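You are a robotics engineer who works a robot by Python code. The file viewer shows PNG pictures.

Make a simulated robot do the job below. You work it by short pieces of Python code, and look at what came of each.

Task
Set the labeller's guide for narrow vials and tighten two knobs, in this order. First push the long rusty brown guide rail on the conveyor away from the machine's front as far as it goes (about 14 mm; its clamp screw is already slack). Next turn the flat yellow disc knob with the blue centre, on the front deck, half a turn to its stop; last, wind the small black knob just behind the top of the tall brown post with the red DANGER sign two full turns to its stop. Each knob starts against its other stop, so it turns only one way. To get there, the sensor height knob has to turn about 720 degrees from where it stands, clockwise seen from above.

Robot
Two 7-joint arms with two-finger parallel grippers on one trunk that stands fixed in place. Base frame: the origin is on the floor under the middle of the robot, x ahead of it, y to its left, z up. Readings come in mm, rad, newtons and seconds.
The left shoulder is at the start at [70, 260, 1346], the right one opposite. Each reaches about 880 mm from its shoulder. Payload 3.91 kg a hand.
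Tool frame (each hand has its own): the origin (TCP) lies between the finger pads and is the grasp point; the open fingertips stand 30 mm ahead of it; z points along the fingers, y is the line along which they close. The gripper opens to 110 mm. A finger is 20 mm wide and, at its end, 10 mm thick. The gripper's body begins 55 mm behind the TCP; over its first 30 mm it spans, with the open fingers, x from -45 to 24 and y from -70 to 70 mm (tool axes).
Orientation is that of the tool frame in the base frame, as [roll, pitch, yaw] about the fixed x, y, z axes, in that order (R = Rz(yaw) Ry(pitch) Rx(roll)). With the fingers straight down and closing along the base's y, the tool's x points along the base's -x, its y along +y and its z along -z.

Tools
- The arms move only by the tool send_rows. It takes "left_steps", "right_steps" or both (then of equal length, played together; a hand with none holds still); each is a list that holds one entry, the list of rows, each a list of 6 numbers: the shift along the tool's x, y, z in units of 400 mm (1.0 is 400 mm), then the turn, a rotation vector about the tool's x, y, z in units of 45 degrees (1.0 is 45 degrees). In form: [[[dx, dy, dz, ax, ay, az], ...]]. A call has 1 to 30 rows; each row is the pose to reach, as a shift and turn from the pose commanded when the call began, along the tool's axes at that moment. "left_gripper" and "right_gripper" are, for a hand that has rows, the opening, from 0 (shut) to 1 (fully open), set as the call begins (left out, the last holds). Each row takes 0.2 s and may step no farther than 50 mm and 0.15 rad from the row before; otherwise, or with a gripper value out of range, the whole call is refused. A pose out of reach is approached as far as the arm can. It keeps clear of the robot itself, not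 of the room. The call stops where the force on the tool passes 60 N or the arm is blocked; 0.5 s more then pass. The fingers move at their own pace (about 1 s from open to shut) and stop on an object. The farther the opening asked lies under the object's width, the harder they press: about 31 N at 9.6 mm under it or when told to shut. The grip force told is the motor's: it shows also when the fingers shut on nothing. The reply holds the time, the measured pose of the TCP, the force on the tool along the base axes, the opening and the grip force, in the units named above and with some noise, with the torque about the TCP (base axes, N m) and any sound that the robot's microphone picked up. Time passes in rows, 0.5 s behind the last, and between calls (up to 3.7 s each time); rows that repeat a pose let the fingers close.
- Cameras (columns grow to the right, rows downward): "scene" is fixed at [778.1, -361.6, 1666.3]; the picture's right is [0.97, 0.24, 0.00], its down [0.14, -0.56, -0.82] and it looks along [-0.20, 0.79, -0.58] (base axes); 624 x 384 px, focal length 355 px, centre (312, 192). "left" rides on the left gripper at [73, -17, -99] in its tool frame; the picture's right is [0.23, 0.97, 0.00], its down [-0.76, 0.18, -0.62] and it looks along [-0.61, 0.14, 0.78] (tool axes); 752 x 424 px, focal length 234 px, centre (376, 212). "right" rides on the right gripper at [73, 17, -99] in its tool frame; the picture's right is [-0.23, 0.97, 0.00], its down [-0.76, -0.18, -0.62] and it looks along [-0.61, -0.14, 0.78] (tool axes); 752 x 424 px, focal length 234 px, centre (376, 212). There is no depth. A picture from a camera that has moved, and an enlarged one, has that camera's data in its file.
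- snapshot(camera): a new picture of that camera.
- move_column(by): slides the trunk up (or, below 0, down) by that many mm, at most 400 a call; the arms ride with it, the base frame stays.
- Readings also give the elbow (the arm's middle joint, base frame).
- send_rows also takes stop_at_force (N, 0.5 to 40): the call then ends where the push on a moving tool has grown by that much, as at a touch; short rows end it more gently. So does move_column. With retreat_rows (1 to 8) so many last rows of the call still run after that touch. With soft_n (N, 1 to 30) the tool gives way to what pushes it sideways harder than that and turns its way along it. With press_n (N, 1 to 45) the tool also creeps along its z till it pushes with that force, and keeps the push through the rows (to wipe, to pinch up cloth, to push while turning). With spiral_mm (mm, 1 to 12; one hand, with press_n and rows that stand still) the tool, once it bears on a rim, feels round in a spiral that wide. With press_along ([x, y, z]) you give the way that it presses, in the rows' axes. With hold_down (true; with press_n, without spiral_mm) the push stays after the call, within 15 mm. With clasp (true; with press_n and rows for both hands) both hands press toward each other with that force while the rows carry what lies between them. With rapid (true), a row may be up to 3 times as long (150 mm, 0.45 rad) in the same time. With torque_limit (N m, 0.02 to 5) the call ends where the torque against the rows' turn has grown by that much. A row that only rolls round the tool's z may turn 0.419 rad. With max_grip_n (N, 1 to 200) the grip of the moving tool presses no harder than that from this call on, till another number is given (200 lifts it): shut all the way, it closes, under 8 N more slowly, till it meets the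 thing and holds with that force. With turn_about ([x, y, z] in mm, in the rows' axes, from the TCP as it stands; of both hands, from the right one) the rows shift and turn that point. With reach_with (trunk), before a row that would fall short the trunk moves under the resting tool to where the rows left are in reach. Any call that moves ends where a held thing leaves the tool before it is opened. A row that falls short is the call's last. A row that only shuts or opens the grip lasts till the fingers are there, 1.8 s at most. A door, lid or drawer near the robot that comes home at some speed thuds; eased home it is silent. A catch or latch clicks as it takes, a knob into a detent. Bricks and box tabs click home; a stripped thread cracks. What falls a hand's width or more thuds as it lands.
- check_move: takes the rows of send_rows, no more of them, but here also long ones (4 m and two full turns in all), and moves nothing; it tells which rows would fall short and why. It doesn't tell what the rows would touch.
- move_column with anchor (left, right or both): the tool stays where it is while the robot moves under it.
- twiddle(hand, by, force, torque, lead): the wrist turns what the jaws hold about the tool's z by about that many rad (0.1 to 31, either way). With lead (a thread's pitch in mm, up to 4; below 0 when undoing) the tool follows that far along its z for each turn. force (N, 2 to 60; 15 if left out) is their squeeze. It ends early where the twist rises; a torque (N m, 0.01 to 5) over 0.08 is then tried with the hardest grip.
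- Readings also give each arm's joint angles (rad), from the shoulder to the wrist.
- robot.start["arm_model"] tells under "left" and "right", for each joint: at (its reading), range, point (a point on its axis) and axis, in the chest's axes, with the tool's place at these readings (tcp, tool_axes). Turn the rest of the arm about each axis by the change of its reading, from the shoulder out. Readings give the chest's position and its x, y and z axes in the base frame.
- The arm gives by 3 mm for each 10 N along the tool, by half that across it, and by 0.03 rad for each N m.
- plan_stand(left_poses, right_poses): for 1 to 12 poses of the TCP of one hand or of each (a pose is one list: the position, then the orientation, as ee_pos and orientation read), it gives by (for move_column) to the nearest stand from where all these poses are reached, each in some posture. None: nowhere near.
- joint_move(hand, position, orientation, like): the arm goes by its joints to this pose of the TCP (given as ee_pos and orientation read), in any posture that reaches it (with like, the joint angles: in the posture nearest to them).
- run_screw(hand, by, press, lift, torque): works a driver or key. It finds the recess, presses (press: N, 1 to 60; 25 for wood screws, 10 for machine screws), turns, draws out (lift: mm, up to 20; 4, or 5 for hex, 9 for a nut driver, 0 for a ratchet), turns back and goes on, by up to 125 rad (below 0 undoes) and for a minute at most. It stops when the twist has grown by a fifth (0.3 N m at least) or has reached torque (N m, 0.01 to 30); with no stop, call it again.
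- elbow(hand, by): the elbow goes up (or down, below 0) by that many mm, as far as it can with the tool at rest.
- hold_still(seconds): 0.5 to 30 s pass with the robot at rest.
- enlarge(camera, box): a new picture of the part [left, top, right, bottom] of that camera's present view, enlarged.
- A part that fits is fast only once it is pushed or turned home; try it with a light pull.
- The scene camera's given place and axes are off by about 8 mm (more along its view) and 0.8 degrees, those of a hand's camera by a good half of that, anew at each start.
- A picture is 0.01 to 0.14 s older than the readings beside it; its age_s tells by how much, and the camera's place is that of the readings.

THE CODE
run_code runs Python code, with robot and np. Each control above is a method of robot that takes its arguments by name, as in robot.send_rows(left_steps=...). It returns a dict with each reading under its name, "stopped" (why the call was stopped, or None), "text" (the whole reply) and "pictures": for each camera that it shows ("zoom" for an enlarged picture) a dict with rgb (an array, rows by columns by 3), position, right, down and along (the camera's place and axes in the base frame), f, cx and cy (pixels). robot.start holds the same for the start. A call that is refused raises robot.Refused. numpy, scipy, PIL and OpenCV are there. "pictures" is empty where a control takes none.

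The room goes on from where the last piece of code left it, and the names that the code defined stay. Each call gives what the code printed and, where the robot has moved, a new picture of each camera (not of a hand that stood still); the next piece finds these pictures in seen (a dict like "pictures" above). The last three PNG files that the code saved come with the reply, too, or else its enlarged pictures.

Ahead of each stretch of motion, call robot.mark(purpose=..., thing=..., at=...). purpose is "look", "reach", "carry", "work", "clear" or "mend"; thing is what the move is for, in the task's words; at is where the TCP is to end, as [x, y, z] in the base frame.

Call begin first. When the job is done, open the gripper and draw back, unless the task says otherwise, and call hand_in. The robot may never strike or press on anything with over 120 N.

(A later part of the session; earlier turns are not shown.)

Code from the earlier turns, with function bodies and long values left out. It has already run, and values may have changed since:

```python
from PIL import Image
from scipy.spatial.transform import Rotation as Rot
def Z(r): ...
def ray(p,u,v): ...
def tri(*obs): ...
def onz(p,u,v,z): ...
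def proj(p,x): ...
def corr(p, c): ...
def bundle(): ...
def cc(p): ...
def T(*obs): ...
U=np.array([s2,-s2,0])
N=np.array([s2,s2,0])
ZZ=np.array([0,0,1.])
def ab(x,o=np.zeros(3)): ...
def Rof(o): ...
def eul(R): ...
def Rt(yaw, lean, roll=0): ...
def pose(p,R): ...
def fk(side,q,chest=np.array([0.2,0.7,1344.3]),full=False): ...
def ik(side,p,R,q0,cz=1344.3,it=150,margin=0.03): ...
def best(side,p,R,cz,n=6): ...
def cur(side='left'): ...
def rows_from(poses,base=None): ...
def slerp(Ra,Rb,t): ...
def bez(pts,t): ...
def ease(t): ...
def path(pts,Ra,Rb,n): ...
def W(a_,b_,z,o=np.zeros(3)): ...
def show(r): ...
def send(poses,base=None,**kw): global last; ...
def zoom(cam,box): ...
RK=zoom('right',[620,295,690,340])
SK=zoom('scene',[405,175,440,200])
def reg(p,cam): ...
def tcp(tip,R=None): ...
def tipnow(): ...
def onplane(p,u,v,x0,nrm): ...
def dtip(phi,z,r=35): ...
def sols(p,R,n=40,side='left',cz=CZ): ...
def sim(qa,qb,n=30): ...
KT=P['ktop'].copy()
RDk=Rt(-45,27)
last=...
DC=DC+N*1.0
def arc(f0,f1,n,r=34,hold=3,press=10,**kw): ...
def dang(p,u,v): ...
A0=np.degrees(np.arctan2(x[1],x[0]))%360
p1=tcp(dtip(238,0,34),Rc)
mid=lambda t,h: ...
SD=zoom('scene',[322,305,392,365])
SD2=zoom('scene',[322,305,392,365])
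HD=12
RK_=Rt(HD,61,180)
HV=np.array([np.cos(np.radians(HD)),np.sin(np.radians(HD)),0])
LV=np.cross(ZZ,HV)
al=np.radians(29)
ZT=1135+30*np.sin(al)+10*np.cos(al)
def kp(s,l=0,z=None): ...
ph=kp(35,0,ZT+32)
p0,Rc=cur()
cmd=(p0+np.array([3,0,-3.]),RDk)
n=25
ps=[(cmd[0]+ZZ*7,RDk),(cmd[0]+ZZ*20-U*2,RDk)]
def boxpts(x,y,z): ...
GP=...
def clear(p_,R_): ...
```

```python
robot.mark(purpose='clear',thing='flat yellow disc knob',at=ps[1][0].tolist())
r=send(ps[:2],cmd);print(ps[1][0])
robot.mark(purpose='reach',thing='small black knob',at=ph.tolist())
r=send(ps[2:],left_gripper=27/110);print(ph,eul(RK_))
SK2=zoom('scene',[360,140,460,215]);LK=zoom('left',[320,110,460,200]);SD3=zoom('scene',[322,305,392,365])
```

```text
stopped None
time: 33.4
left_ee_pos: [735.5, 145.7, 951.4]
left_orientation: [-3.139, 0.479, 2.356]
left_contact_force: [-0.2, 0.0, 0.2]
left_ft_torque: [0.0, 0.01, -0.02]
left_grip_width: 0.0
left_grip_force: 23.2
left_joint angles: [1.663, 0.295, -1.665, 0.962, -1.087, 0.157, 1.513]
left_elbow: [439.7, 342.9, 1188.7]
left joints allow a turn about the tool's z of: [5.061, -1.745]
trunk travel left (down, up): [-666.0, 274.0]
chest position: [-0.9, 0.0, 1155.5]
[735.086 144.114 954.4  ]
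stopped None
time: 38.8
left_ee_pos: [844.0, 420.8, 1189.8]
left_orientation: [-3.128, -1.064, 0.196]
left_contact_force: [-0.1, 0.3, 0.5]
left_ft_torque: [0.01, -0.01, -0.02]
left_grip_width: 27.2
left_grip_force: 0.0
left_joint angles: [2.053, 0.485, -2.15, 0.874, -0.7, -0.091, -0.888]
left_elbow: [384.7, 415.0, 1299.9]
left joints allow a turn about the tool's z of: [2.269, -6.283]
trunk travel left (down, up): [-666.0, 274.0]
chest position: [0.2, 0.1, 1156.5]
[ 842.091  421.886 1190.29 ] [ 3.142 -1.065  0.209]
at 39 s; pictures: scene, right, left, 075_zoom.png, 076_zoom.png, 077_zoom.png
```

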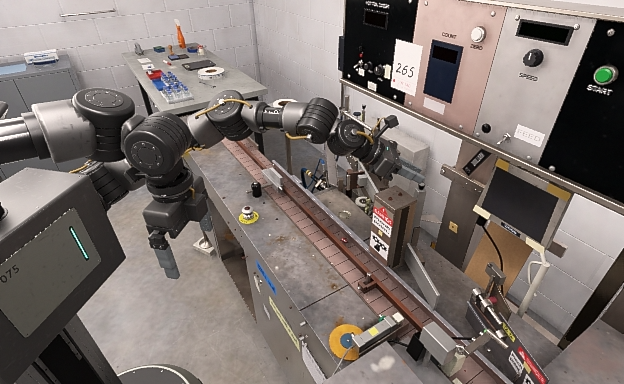

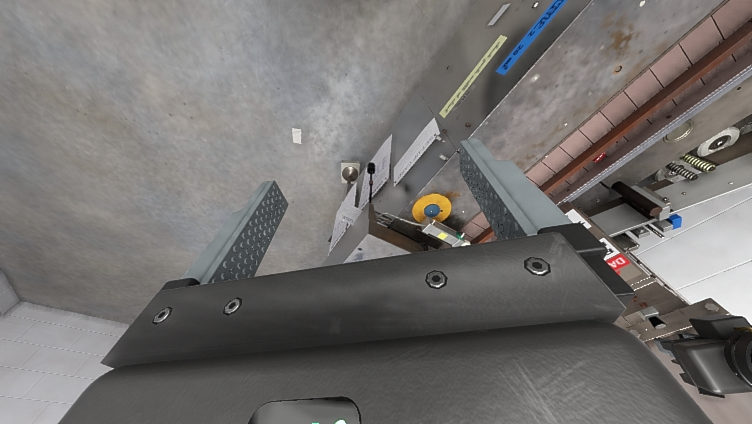

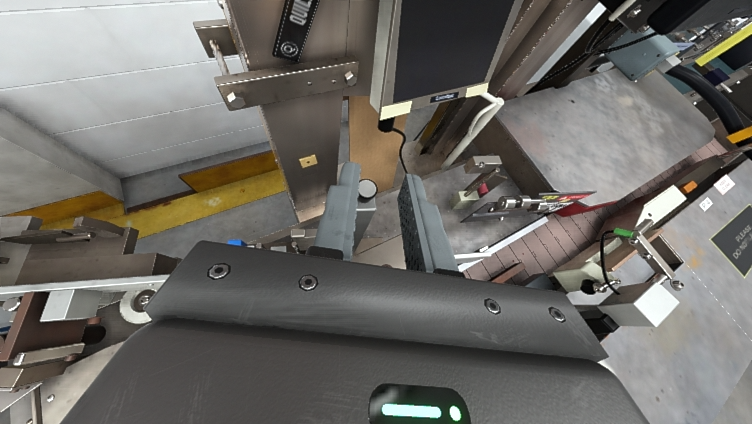

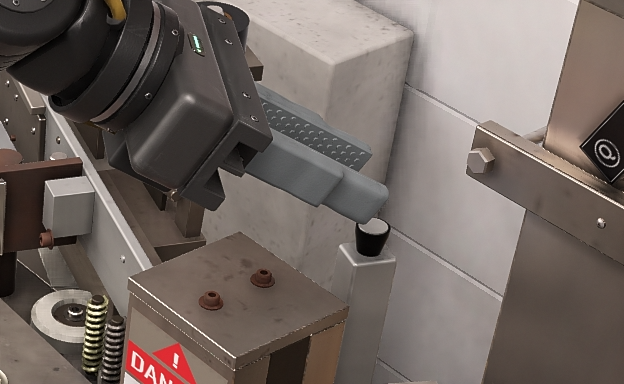

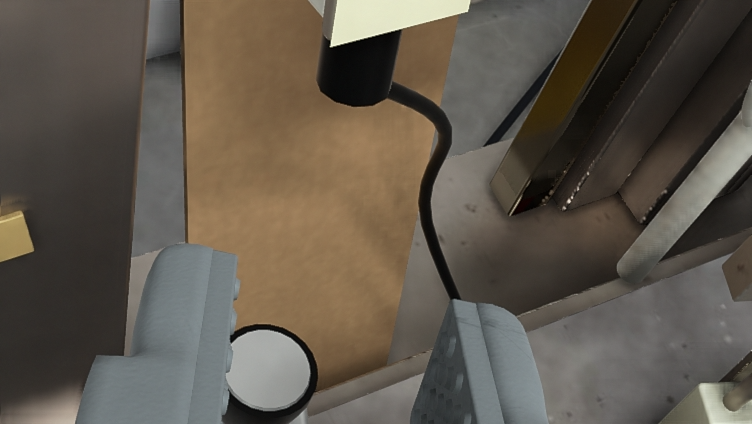

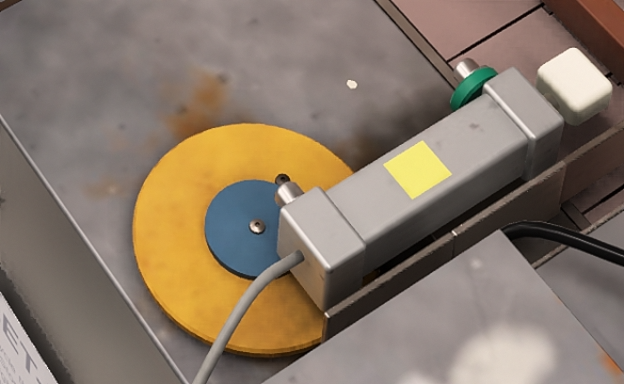

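```python
print(proj(cc(LK),KT),T((LK,268,370),(SK,303,139)),T((LK,268,370),(SK,303,139),(RK,416,291)))
p0,Rc=cur()
for y in (-13.6,13.6):
    for x in (10,0,-10): print(x,y,proj(cc(LK),p0+Rc@[x,y,30]).round(),proj(LK,p0+Rc@[x,y,30]).round(),proj(cc(SK2),p0+Rc@[x,y,30]).round())
for x in (10,-10): print(proj(cc(SK2),p0+Rc@[x,23.6,30]).round())
q=cc(LK);print('dia',100/q['f']*((KT-q['position'])@q['along']))
SK3=zoom('scene',[395,160,445,200]);RK3=zoom('right',[620,280,752,400]);LK3=zoom('left',[345,172,395,204])
```

```text
[282.69  378.577] (array([ 877.1,  431.8, 1146. ]), [0.5, 0.5]) (array([ 877.3,  431. , 1146.7]), [0.8, 0.8, 1.0])
10 -13.6 [235. 249.] [208. 227.] [375. 150.]
0 -13.6 [222. 315.] [195. 295.] [362. 165.]
-10 -13.6 [209. 377.] [183. 358.] [349. 180.]
10 13.6 [439. 290.] [414. 271.] [388. 181.]
0 13.6 [417. 354.] [393. 335.] [374. 196.]
-10 13.6 [398. 412.] [373. 395.] [361. 211.]
[392. 192.]
[366. 222.]
dia 16.04837117344362
at 39 s; pictures: 079_zoom.png, 080_zoom.png, 081_zoom.png
```

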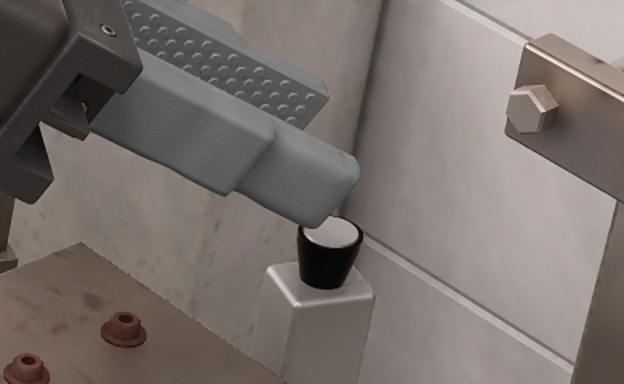

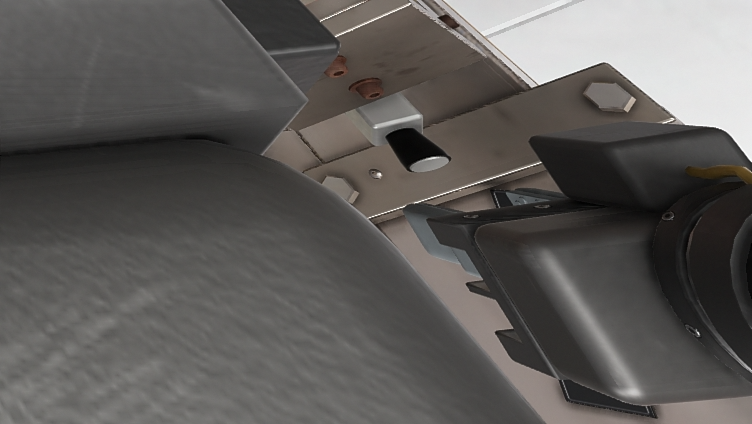

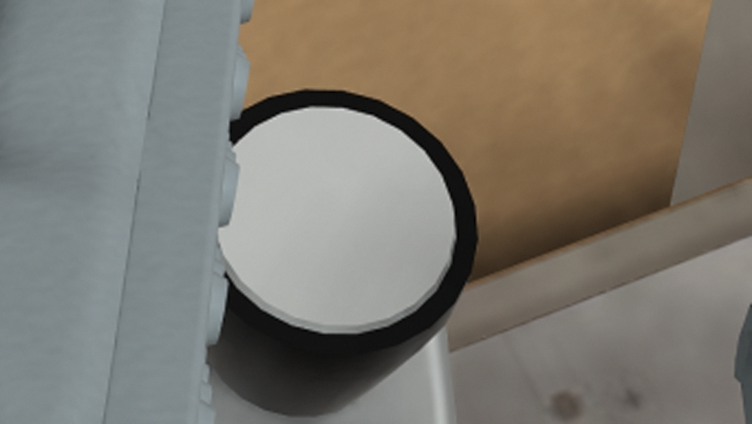

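```python
KT=np.array([877.3,431.7,1146.7]);ZT=1157.5
p0,Rc=cur();p1=kp(24.5)
robot.mark(purpose='reach',thing='small black knob',at=p1.tolist())
r=send([(bez([p0,p1+ZZ*20,p1],(i+1)/7),Rc) for i in range(7)],stop_at_force=5)
def kstate():
    p_,R_=cur();F=np.array(last['left_contact_force'])
    print('s %.1f l %.1f z %.1f | F along %.1f left %.1f up %.1f | w %.1f'%((KT-p_)@HV,(p_-KT)@LV,p_[2],F@HV,F@LV,F[2],last['left_grip_width']),last['left_ft_torque'])
kstate()
SK3=zoom('scene',[380,160,445,205]);RK3=zoom('right',[620,280,720,360]);LK3=zoom('left',[335,140,435,210])
```

```text
stopped None
time: 40.8
left_ee_pos: [854.3, 426.1, 1159.2]
left_orientation: [-3.132, -1.066, 0.198]
left_contact_force: [0.1, 0.5, 0.1]
left_ft_torque: [-0.01, -0.01, 0.01]
left_grip_width: 27.2
left_grip_force: 0.1
left_joint angles: [1.988, 0.485, -2.152, 0.845, -0.646, -0.101, -0.899]
left_elbow: [392.7, 416.1, 1282.3]
left joints allow a turn about the tool's z of: [2.269, -6.283]
trunk travel left (down, up): [-666.0, 274.0]
chest position: [-0.0, 0.4, 1156.5]
s 23.7 l -0.7 z 1159.2 | F along 0.2 left 0.5 up 0.1 | w 27.2 [-0.01, -0.01, 0.01]
at 41 s; pictures: scene, left, 083_zoom.png, 084_zoom.png, 085_zoom.png
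```

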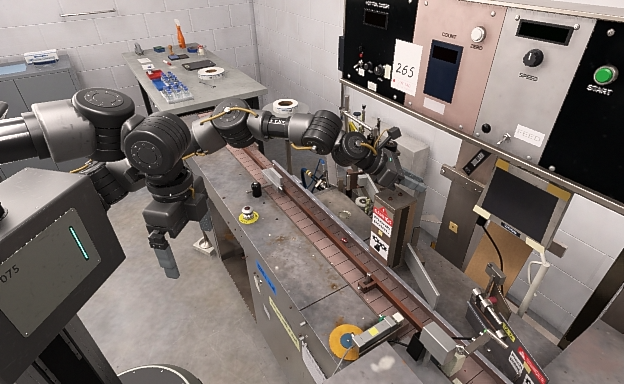

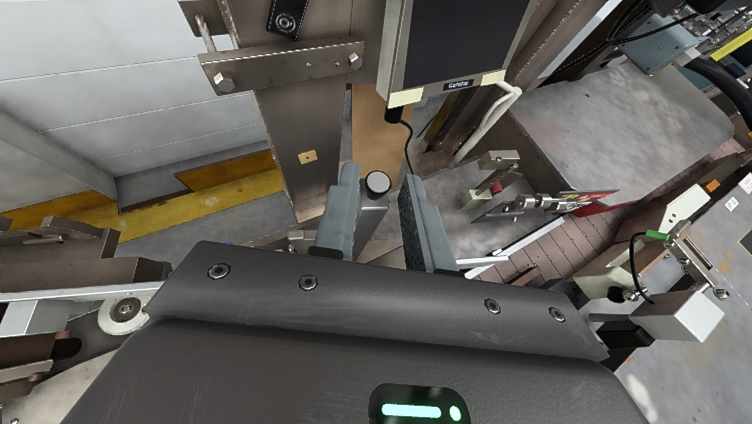

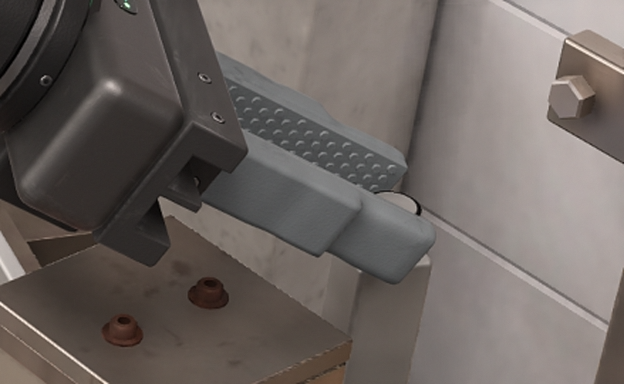

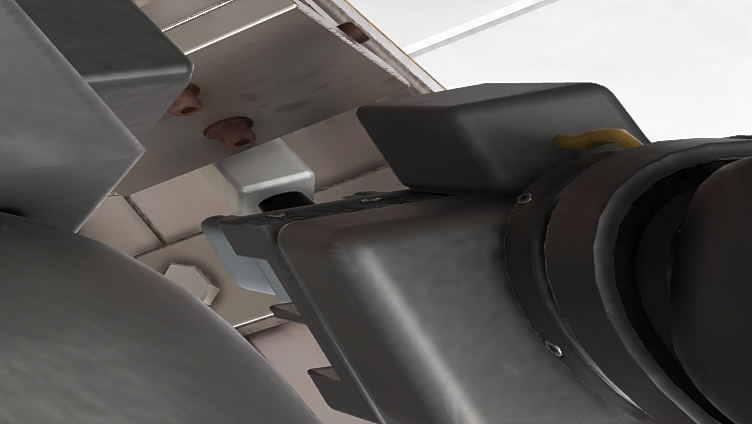

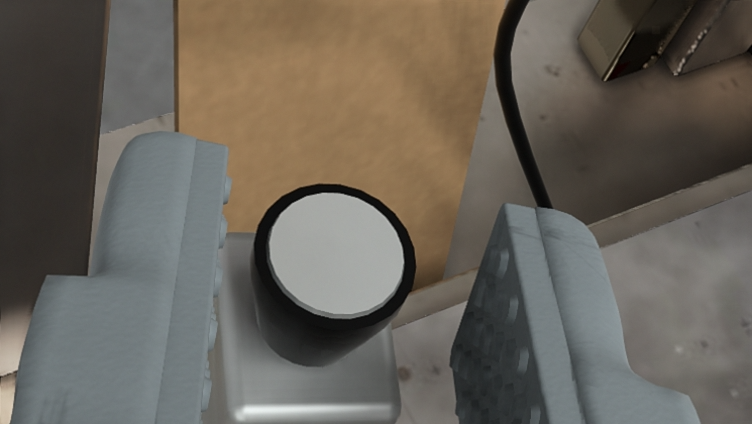

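```python
import cv2
from scipy import ndimage as ndi
def capshot(nn=6,name='cap.png'):
    pl=reg(robot.snapshot(camera='left')['pictures']['left'],'left');u,v=proj(cc(pl),KT)
    box=[round(u-32),round(v-18),round(u+32),round(v+18)]
    ims=[zoom('left',box) for _ in range(nn)];im=np.mean([z['rgb'].astype(float) for z in ims],0);q=cc(ims[0])
    g=np.linspace(-12,12,480);X,Y=np.meshgrid(g,g)
    Pw=KT+(-Y)[...,None]*HV+(-X)[...,None]*LV;rr=Pw-q['position'];zz=rr@q['along']
    mu=(q['cx']+q['f']*(rr@q['right'])/zz).astype('f4');mv=(q['cy']+q['f']*(rr@q['down'])/zz).astype('f4')
    top=cv2.remap(im.astype('f4'),mu,mv,cv2.INTER_LINEAR);gr=top.mean(2)
    lab,_=ndi.label(gr>0.6*np.median(gr[220:260,220:260]));m=lab==lab[240,240];cy,cx=ndi.center_of_mass(m)
    gr=ndi.shift(gr,(240-cy,240-cx),order=1);top=ndi.shift(top,(240-cy,240-cx,0),order=1)
    inn=np.hypot(X,Y)<6.0
    sm=lambda s:ndi.gaussian_filter(gr*inn,s)/(ndi.gaussian_filter(inn*1.,s)+1e-6)
    hp=(sm(3)-sm(25))*inn
    Image.fromarray(np.hstack([np.clip(top,0,255),np.dstack([np.clip(128+hp*120,0,255)]*3)]).astype('u1')).save(name)
    print('cap offset along %.1f left %.1f, r %.2f'%((240-cy)/20,(240-cx)/20,np.sqrt(m.sum()/np.pi)/20),hp[inn].std())
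    return gr,hp
CAP0=capshot(6,'cap0.png');CAP0b=capshot(6,'cap0b.png')
def rotcorr(h0,h1):
    pol=lambda h:cv2.warpPolar(h.astype('f4'),(55,360),(240,240),110,cv2.WARP_POLAR_LINEAR)*np.sqrt(np.arange(55))
    a_,b_=pol(h0),pol(h1);a_=a_-a_.mean(0);b_=b_-b_.mean(0)
    c=np.fft.irfft((np.fft.rfft(b_,axis=0)*np.conj(np.fft.rfft(a_,axis=0))).sum(1),360)/np.sqrt((a_**2).sum()*(b_**2).sum())
    pk=[i for i in np.argsort(-c) if c[i]>=c[i-1] and c[i]>=c[(i+1)%360]][:3]
    return [(int(i),round(float(c[i]),2)) for i in pk]
print(rotcorr(CAP0[1],CAP0b[1]))
```

```text
cap offset along -1.1 left 0.2, r 7.04 0.44536785893809777
cap offset along -1.1 left 0.2, r 7.04 0.45313886144445403
[(0, 0.99), (182, 0.08), (266, -0.18)]
at 41 s; pictures: cap0.png, cap0b.png
```

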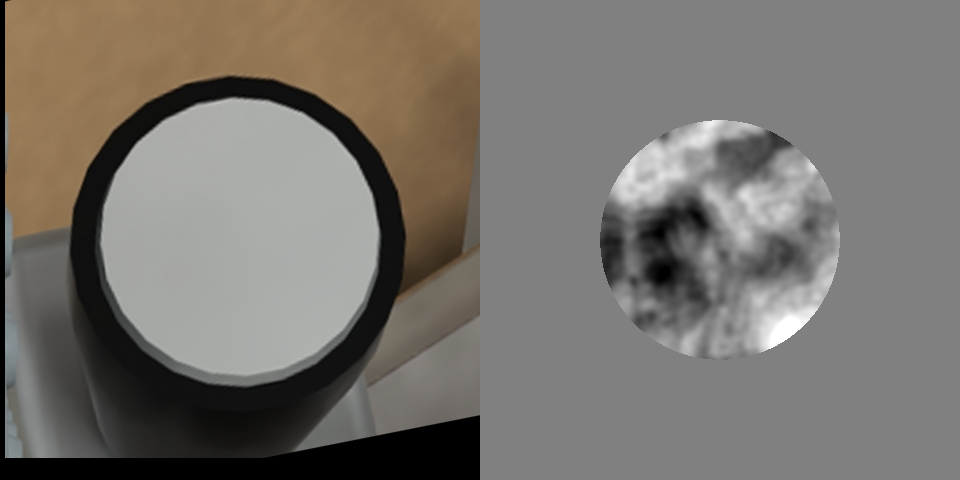

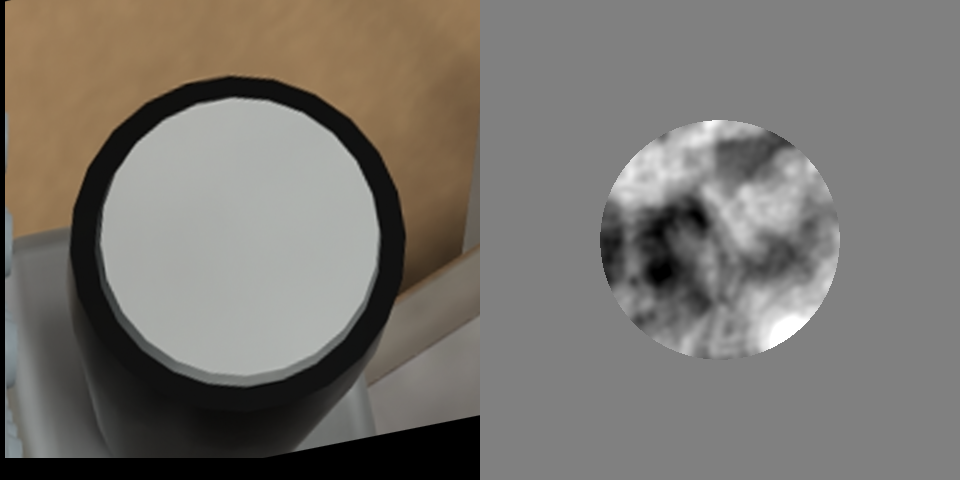

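```python
def stroke(side,s1,zt=1156.7,pre=0,hold=3,n=8,press=8,**kw):
    # side +1: left pad, stroking forward; -1: right pad, stroking back
    p0,Rc=cur();d=-side*LV;s0=(KT-p0)@HV
    pa=p0+d*pre+ZZ*np.clip(zt-p0[2],-2.5,2.5)
    ps=[(p0+(pa-p0)*min(1,(i+1)/2),Rc) for i in range(hold)]+[(pa+HV*(s0-s1)*(i+1)/n,Rc) for i in range(n)]
    robot.mark(purpose='work',thing='small black knob',at=ps[-1][0].tolist())
    global last
    last=robot.send_rows(left_steps=[rows_from(ps)],press_n=press,press_along=(Rc.T@d).tolist(),**kw)
    print(last['time'],last['stopped'],[l for l in last['text'].splitlines() if not l.startswith(('left','right','chest','trunk','time'))]);kstate()
stroke(+1,7,pre=1,hold=5,left_gripper=22/110)
CAP1=capshot(3,'cap1.png');print(rotcorr(CAP0[1],CAP1[1]))
Image.fromarray(zoom('scene',[390,165,445,205])['rgb']).save('s.png');Image.fromarray(zoom('left',[325,150,445,230])['rgb']).save('l.png')
```

```text
43.9 None []
s 9.3 l -2.4 z 1158.0 | F along -0.5 left 7.9 up 2.8 | w 23.7 [0.1, 0.01, 0.07]
cap offset along 0.4 left 4.2, r 9.61 22.6138929018431
[(305, 0.12), (252, 0.1), (45, 0.08)]
at 44 s; pictures: scene, left, cap1.png, s.png, l.png
```

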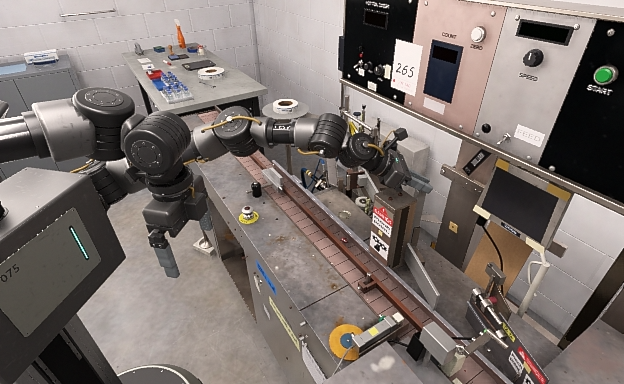

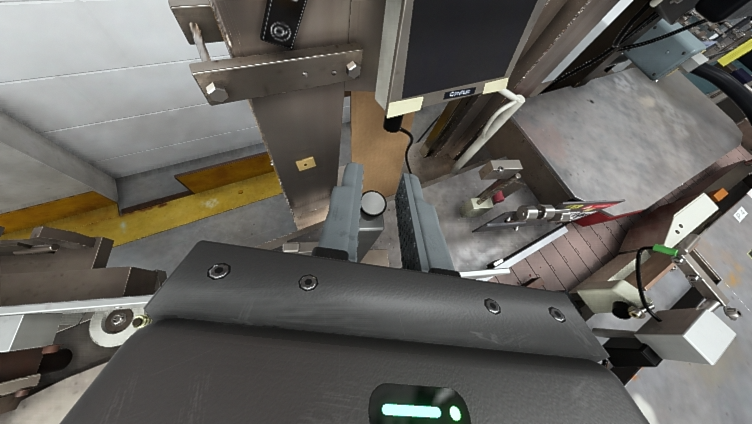

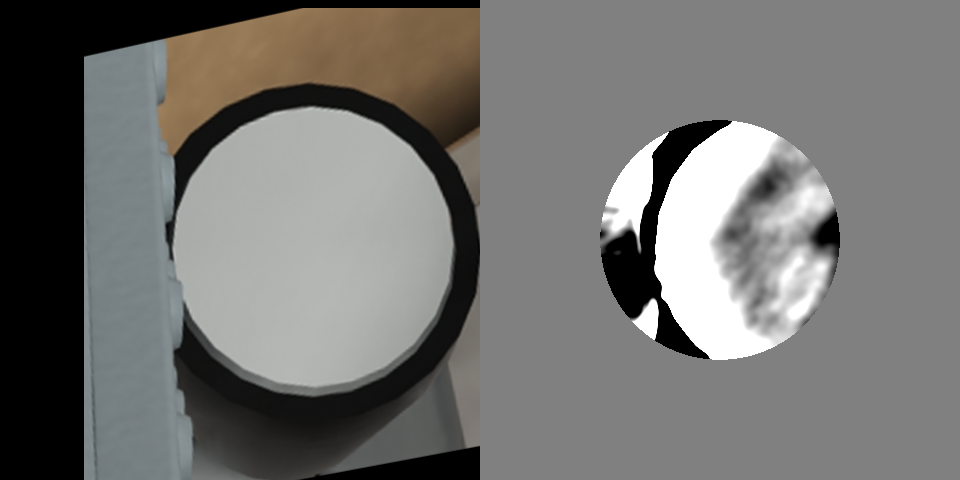

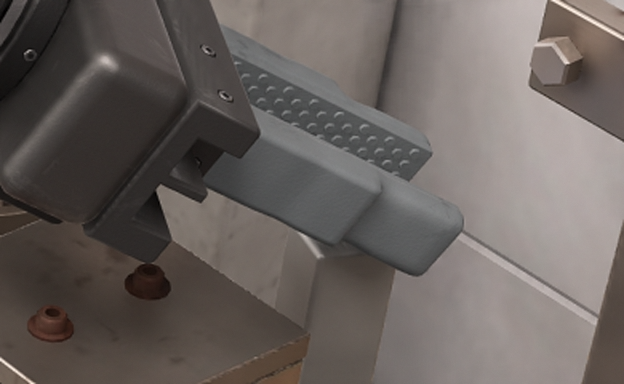

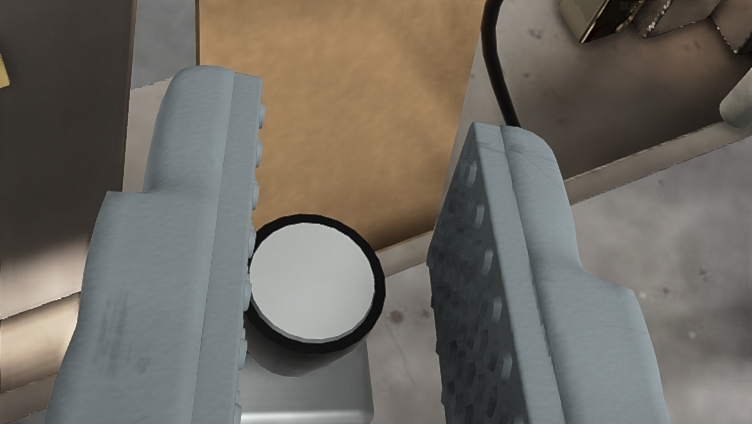

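```python
g_=np.linspace(-12,12,480);GX,GY=np.meshgrid(g_,g_);INN=np.hypot(GX,GY)<6.0
def hpf(gr,s1=3,s2=25):
    Am=np.c_[np.ones(INN.sum()),GX[INN],GY[INN]];co=np.linalg.lstsq(Am,gr[INN],rcond=None)[0]
    gr=gr-(co[0]+co[1]*GX+co[2]*GY)
    sm=lambda s:ndi.gaussian_filter(gr*INN,s)/(ndi.gaussian_filter(INN*1.,s)+1e-6)
    return (sm(s1)-sm(s2))*INN
def capshot(nn=3,name='cap.png'):
    pl=reg(robot.snapshot(camera='left')['pictures']['left'],'left');u,v=proj(cc(pl),KT)
    box=[round(u-32),round(v-18),round(u+32),round(v+18)]
    ims=[zoom('left',box) for _ in range(nn)];im=np.mean([z['rgb'].astype(float) for z in ims],0);q=cc(ims[0])
    Pw=KT+(-GY)[...,None]*HV+(-GX)[...,None]*LV;rr=Pw-q['position'];zz=rr@q['along']
    mu=(q['cx']+q['f']*(rr@q['right'])/zz).astype('f4');mv=(q['cy']+q['f']*(rr@q['down'])/zz).astype('f4')
    top=cv2.remap(im.astype('f4'),mu,mv,cv2.INTER_LINEAR);gr=top.mean(2);rd=top[...,0]
    m=cv2.morphologyEx((rd>0.83*np.median(rd[220:260,220:260])).astype('u1'),cv2.MORPH_OPEN,cv2.getStructuringElement(cv2.MORPH_ELLIPSE,(101,101)))
    lab,_=ndi.label(m);m=lab==lab[240,240];cy,cx=ndi.center_of_mass(m)
    gr=ndi.shift(gr,(240-cy,240-cx),order=1);top=ndi.shift(top,(240-cy,240-cx,0),order=1);hp=hpf(gr)
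    vis=lambda h:np.dstack([np.clip(128+h*120,0,255)]*3)[:,100:380]
    Image.fromarray(np.hstack([np.clip(top,0,255),vis(hp),vis(hpf(G0))]).astype('u1')).save(name)
    print('cap offset along %.1f left %.1f, r %.2f'%((240-cy)/20,(240-cx)/20,np.sqrt(m.sum()/np.pi)/20),'turn cw',rotcorr(hpf(G0),hp),rotcorr(hpf(G0,2,10),hpf(gr,2,10)))
    return gr
G0=ndi.shift(CAP0[0],(4,0),order=1)
G1=capshot(4)
```

```text
cap offset along 0.1 left 0.5, r 6.94 turn cw [(58, 0.46), (349, 0.03), (199, 0.01)] [(114, 0.15), (61, 0.12), (94, 0.11)]
at 44 s; pictures: cap.png
```

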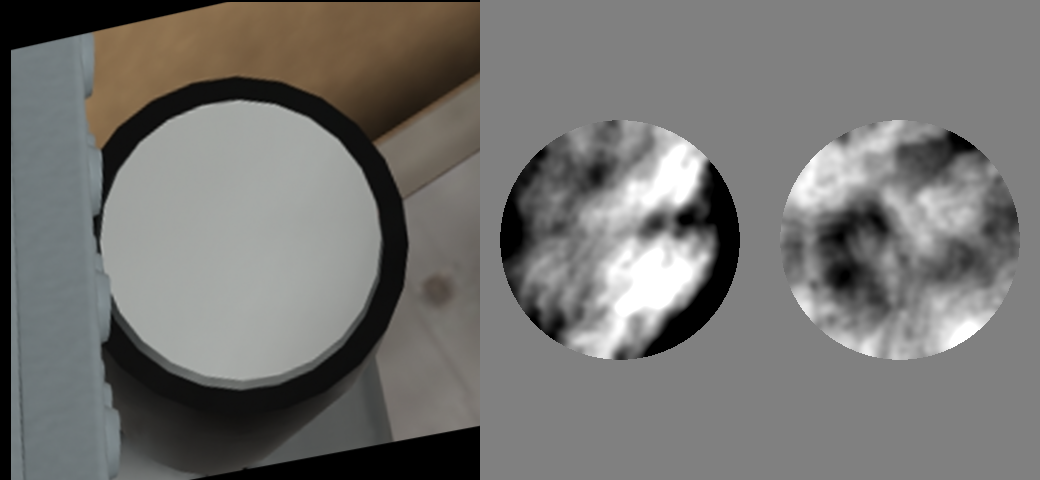

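```python
stroke(-1,25,zt=1158,pre=5,hold=5)
G2=capshot(4)
```

```text
47.1 None []
s 21.3 l 4.5 z 1155.2 | F along 1.0 left -9.0 up -1.6 | w 23.6 [-0.16, 0.0, -0.16]
cap offset along 1.4 left 0.7, r 6.79 turn cw [(29, 0.28), (92, 0.25), (212, 0.12)] [(208, 0.13), (112, 0.09), (133, 0.08)]
at 47 s; pictures: scene, right, left, cap.png
```

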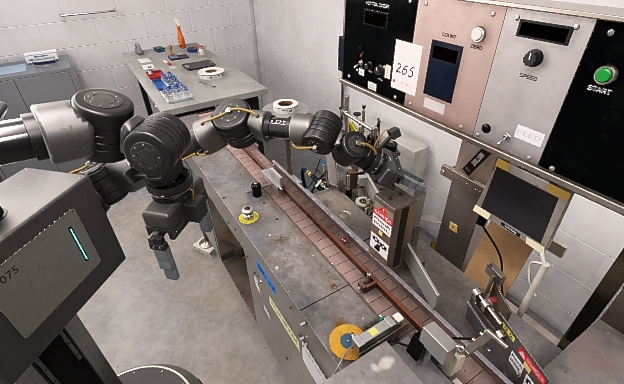

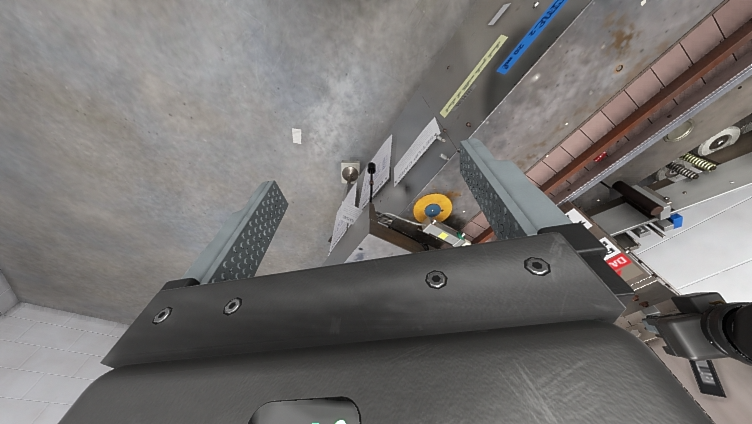

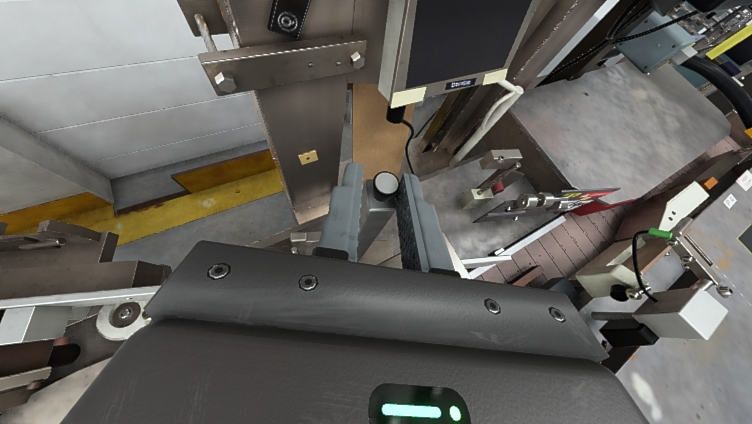

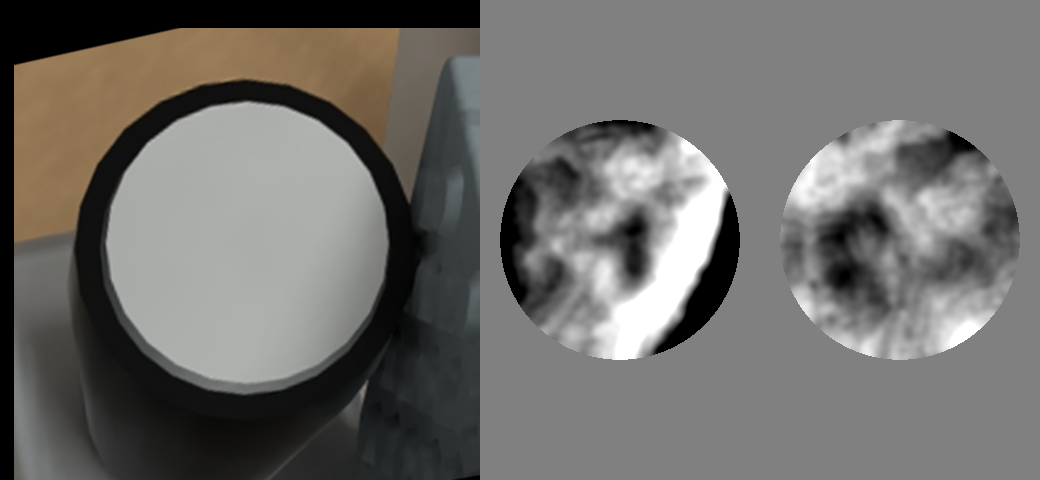

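```python
def fine(gr,s1=1.5,s2=6,rad=5.8):
    lg=np.log(np.maximum(gr,1));m=np.hypot(GX,GY)<rad+.3
    sm=lambda x,s:ndi.gaussian_filter(x*m,s)/(ndi.gaussian_filter(m*1.,s)+1e-6)
    h=sm(lg,s1)-sm(lg,s2);h=h-sm(h,s2*1.3)
    h=h/np.sqrt(sm(h*h,12)+np.median(h[m]**2))
    return (h*(np.hypot(GX,GY)<rad)).astype('f4')
def match(ga,gb,**kw):
    a_,b_=fine(ga,**kw),fine(gb,**kw);out=[]
    for th in range(360):
        ar=cv2.warpAffine(a_,cv2.getRotationMatrix2D((240,240),-th,1),(480,480))[120:360,120:360]
        out.append(cv2.matchTemplate(b_[104:376,104:376],ar,cv2.TM_CCORR_NORMED).max())
    c=np.array(out);pk=[i for i in np.argsort(-c) if all(c[i]>=c[(i+k)%360] for k in range(-5,6))][:3]
    return [(int(i),round(float(c[i]),2)) for i in pk]
for kw in (dict(s1=1,s2=4),dict(s1=2,s2=8),dict(s1=3,s2=14)):
    print(kw,match(G0,G1,**kw),match(G0,G2,**kw),match(G1,G2,**kw))
Image.fromarray(np.clip(128+60*np.hstack([fine(g,2,8)[100:380,100:380] for g in (G0,G1,G2)]),0,255).astype('u1')).save('f.png')
```

```text
{'s1': 1, 's2': 4} [(17, 0.07), (353, 0.07), (163, 0.07)] [(88, 0.08), (3, 0.07), (356, 0.07)] [(319, 0.09), (309, 0.07), (35, 0.07)]
{'s1': 2, 's2': 8} [(209, 0.14), (268, 0.12), (36, 0.11)] [(215, 0.13), (30, 0.12), (235, 0.11)] [(334, 0.17), (354, 0.16), (167, 0.16)]
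{'s1': 3, 's2': 14} [(74, 0.16), (207, 0.16), (190, 0.15)] [(210, 0.29), (317, 0.19), (329, 0.16)] [(336, 0.29), (353, 0.28), (30, 0.2)]
at 47 s; pictures: f.png
```

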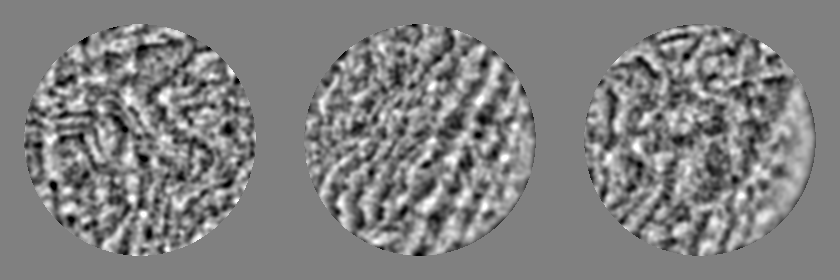

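```python
def st(side,length,**kw):
    p0,_=cur();stroke(side,(KT-p0)@HV-side*length,zt=p0[2],pre=5,hold=5,**kw)
    F=np.array(last['left_contact_force']);return abs(F@HV)>4 or abs(F@LV)<4 or last['stopped'] is not None
if not st(+1,17.5):
    G3=capshot(4,'cap3.png')
    st(-1,20)
    G4=capshot(4,'cap4.png');print(match(G0,G4,s1=3,s2=14),match(G2,G4,s1=3,s2=14))
```

```text
50.1 None []
s 8.0 l -2.6 z 1156.6 | F along -2.2 left 8.3 up 0.8 | w 23.6 [0.04, 0.03, 0.06]
cap offset along 0.2 left 0.7, r 6.93 turn cw [(46, 0.49), (321, 0.03), (247, -0.03)] [(320, 0.18), (39, 0.11), (61, 0.06)]
53.1 None []
s 23.6 l 5.2 z 1156.3 | F along 3.3 left -7.9 up 0.9 | w 23.6 [-0.14, -0.07, -0.14]
cap offset along -1.4 left -0.2, r 6.70 turn cw [(28, 0.29), (84, 0.29), (214, -0.05)] [(84, 0.11), (91, 0.1), (102, 0.1)]
[(79, 0.2), (184, 0.2), (283, 0.19)] [(1, 0.55), (334, 0.35), (85, 0.2)]
at 53 s; pictures: scene, cap3.png, cap4.png
```

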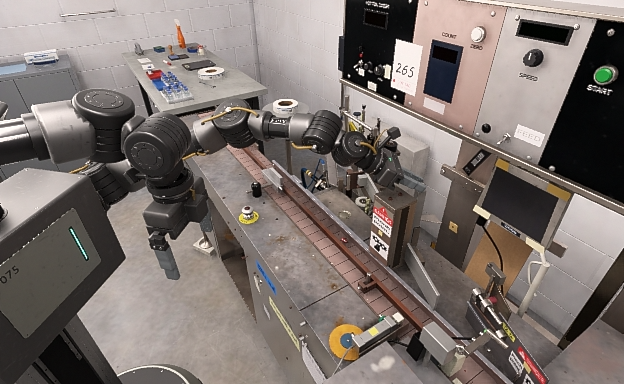

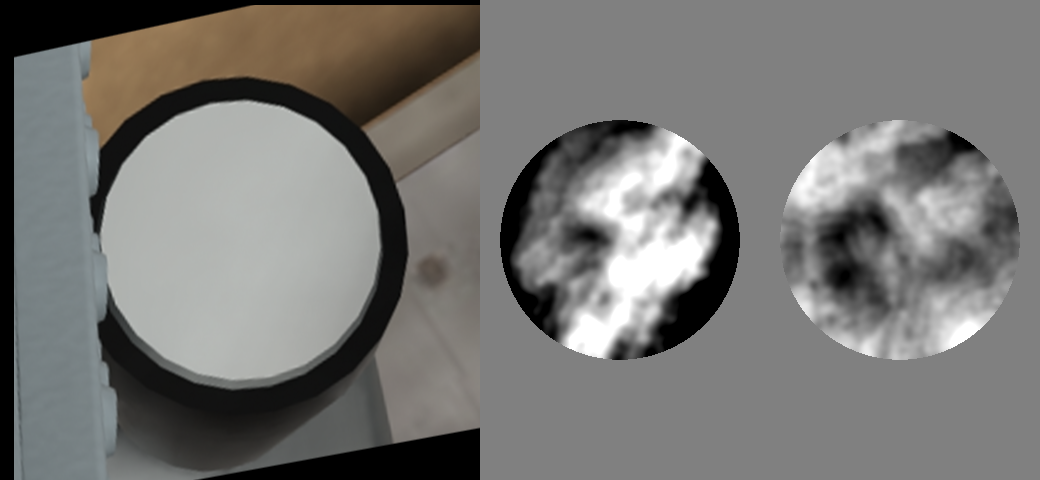

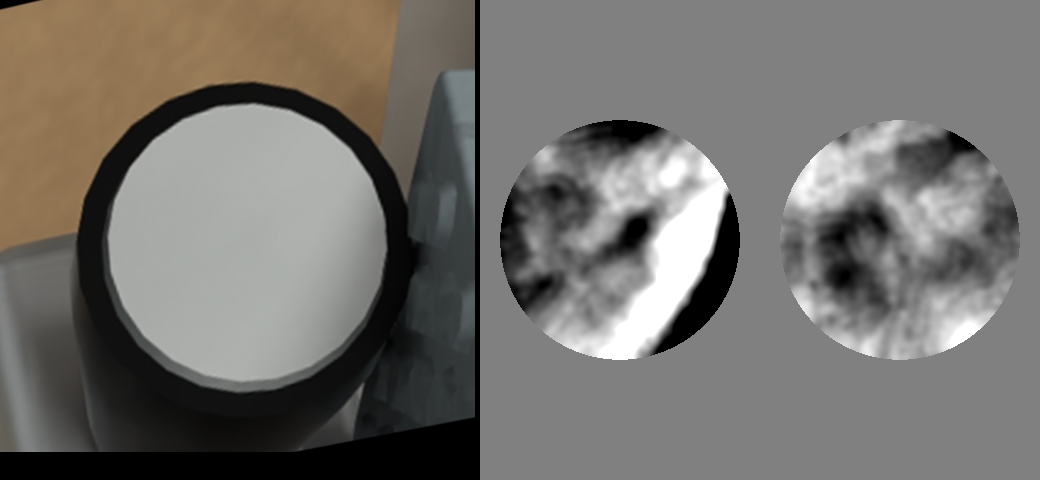

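```python
st(+1,20,press=11)
G5=capshot(4,'cap5.png')
F=np.array(last['left_contact_force'])
if abs(F@HV)<6 and abs(F@LV)>6:
    st(-1,20,press=11)
    G6=capshot(4,'cap6.png')
```

```text
56.3 None []
s 6.4 l -2.5 z 1156.1 | F along -2.8 left 10.9 up 1.5 | w 23.9 [0.12, 0.03, 0.08]
cap offset along 0.6 left 0.5, r 6.94 turn cw [(40, 0.53), (215, 0.22), (317, -0.27)] [(210, 0.24), (39, 0.18), (118, 0.12)]
59.6 None []
s 24.7 l 4.7 z 1157.0 | F along -1.5 left -10.8 up -1.6 | w 23.9 [-0.15, -0.07, -0.28]
cap offset along -0.7 left 0.2, r 6.80 turn cw [(332, 0.17), (25, 0.13), (211, -0.09)] [(334, 0.11), (322, 0.11), (351, 0.1)]
at 60 s; pictures: scene, cap5.png, cap6.png
```

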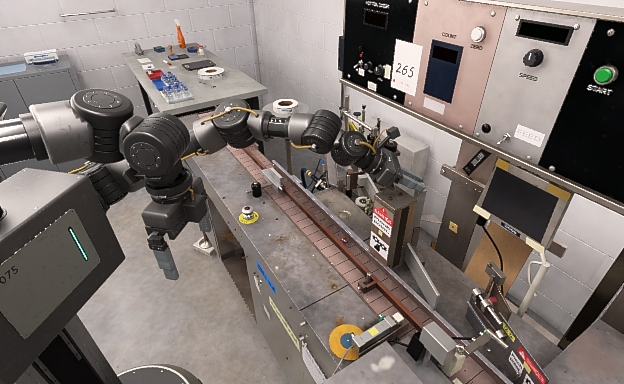

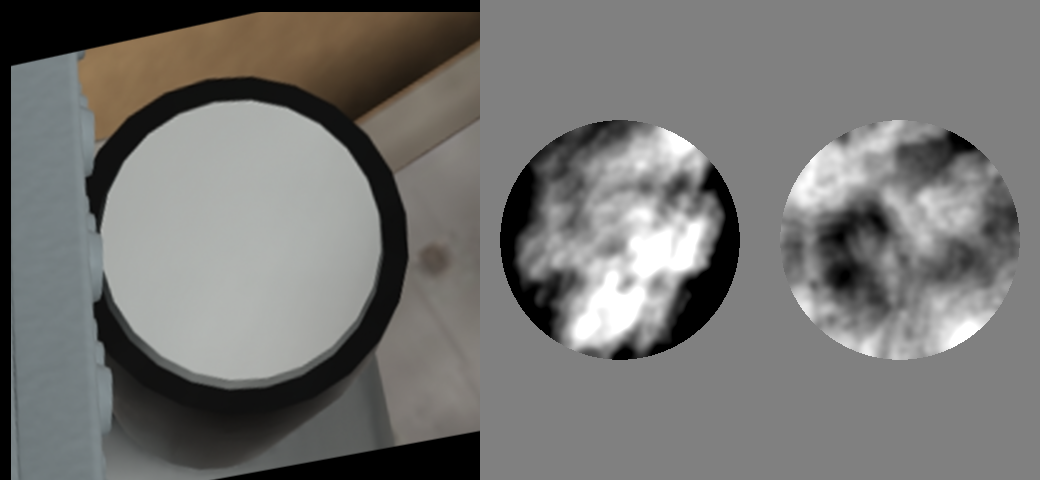

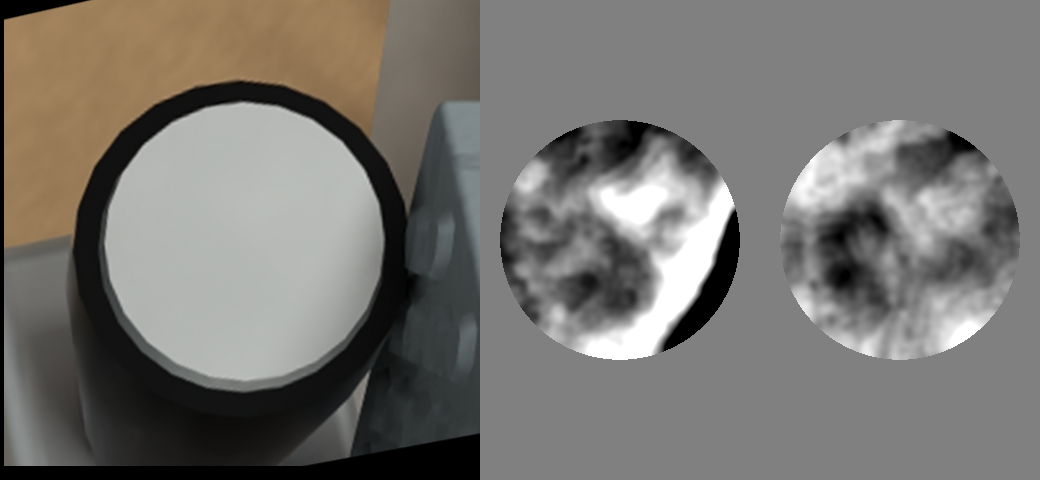

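```python
st(+1,13,press=11,n=7)
G7=capshot(4,'cap7.png')
```

```text
62.5 None []
s 14.8 l -4.2 z 1157.1 | F along -8.3 left 11.2 up 0.7 | w 24.0 [0.12, 0.08, 0.27]
cap offset along 0.4 left -0.3, r 6.97 turn cw [(2, 0.25), (216, 0.15), (303, 0.1)] [(2, 0.19), (198, 0.07), (36, 0.06)]
at 62 s; pictures: scene, right, left, cap7.png
```

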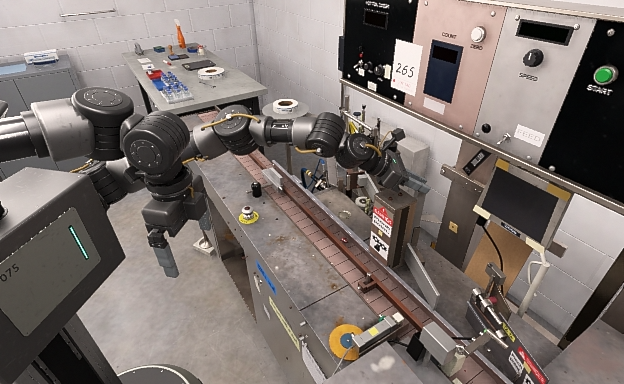

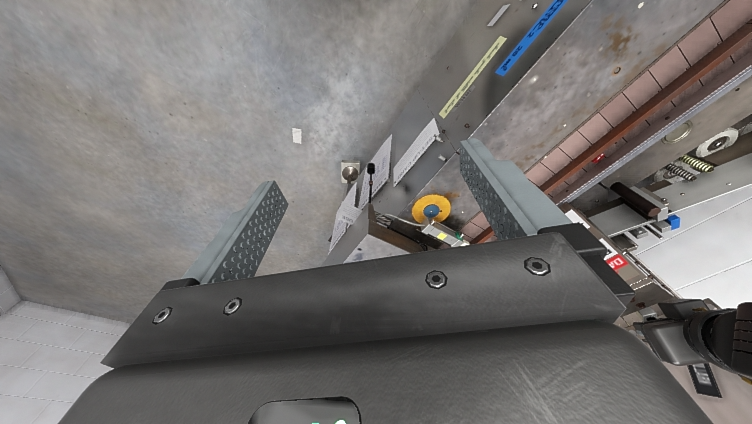

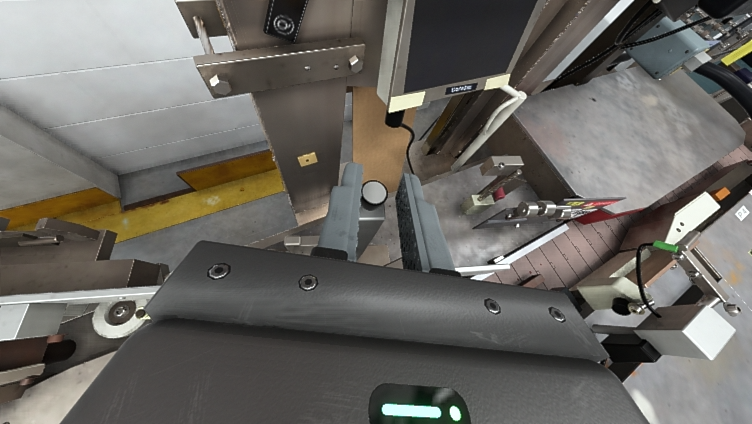

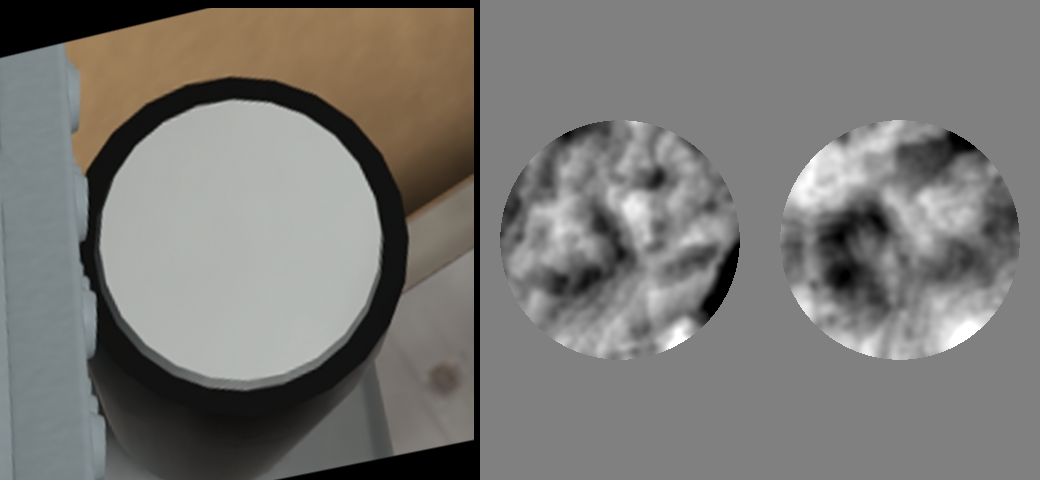

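```python
p0,Rc=cur();pa=p0+LV*8.5;pe=pa-HV*170+ZZ*85
ps=[(p0+LV*4.5,Rc),(pa,Rc),(pa+ZZ*4,Rc),(pa+ZZ*14,Rc)]+path([pa+ZZ*14,pa+ZZ*70,pe],Rc,Rc,9)
ck=robot.check_move(left_steps=[rows_from(ps)])['text'];print(ck)
if 'every row' in ck:
    robot.mark(purpose='clear',thing='small black knob',at=pe.tolist())
    r=send(ps,left_gripper=1.0)
FA=zoom('scene',[320,250,420,330]);FB=zoom('scene',[322,305,392,365]);FC=zoom('scene',[230,150,460,300])
```

```text
every row is in reach
stopped None
time: 65.7
left_ee_pos: [699.1, 394.7, 1241.3]
left_orientation: [-3.131, -1.063, 0.199]
left_contact_force: [-0.1, -0.1, -0.3]
left_ft_torque: [-0.01, 0.0, 0.01]
left_grip_width: 109.5
left_grip_force: 0.0
left_joint angles: [2.332, 0.752, -2.021, 1.59, -1.061, -0.347, -0.621]
left_elbow: [295.9, 497.4, 1349.6]
left joints allow a turn about the tool's z of: [2.443, -3.84]
trunk travel left (down, up): [-666.0, 274.0]
chest position: [1.3, -0.5, 1155.9]
at 66 s; pictures: scene, left, 156_zoom.png, 157_zoom.png, 158_zoom.png
```

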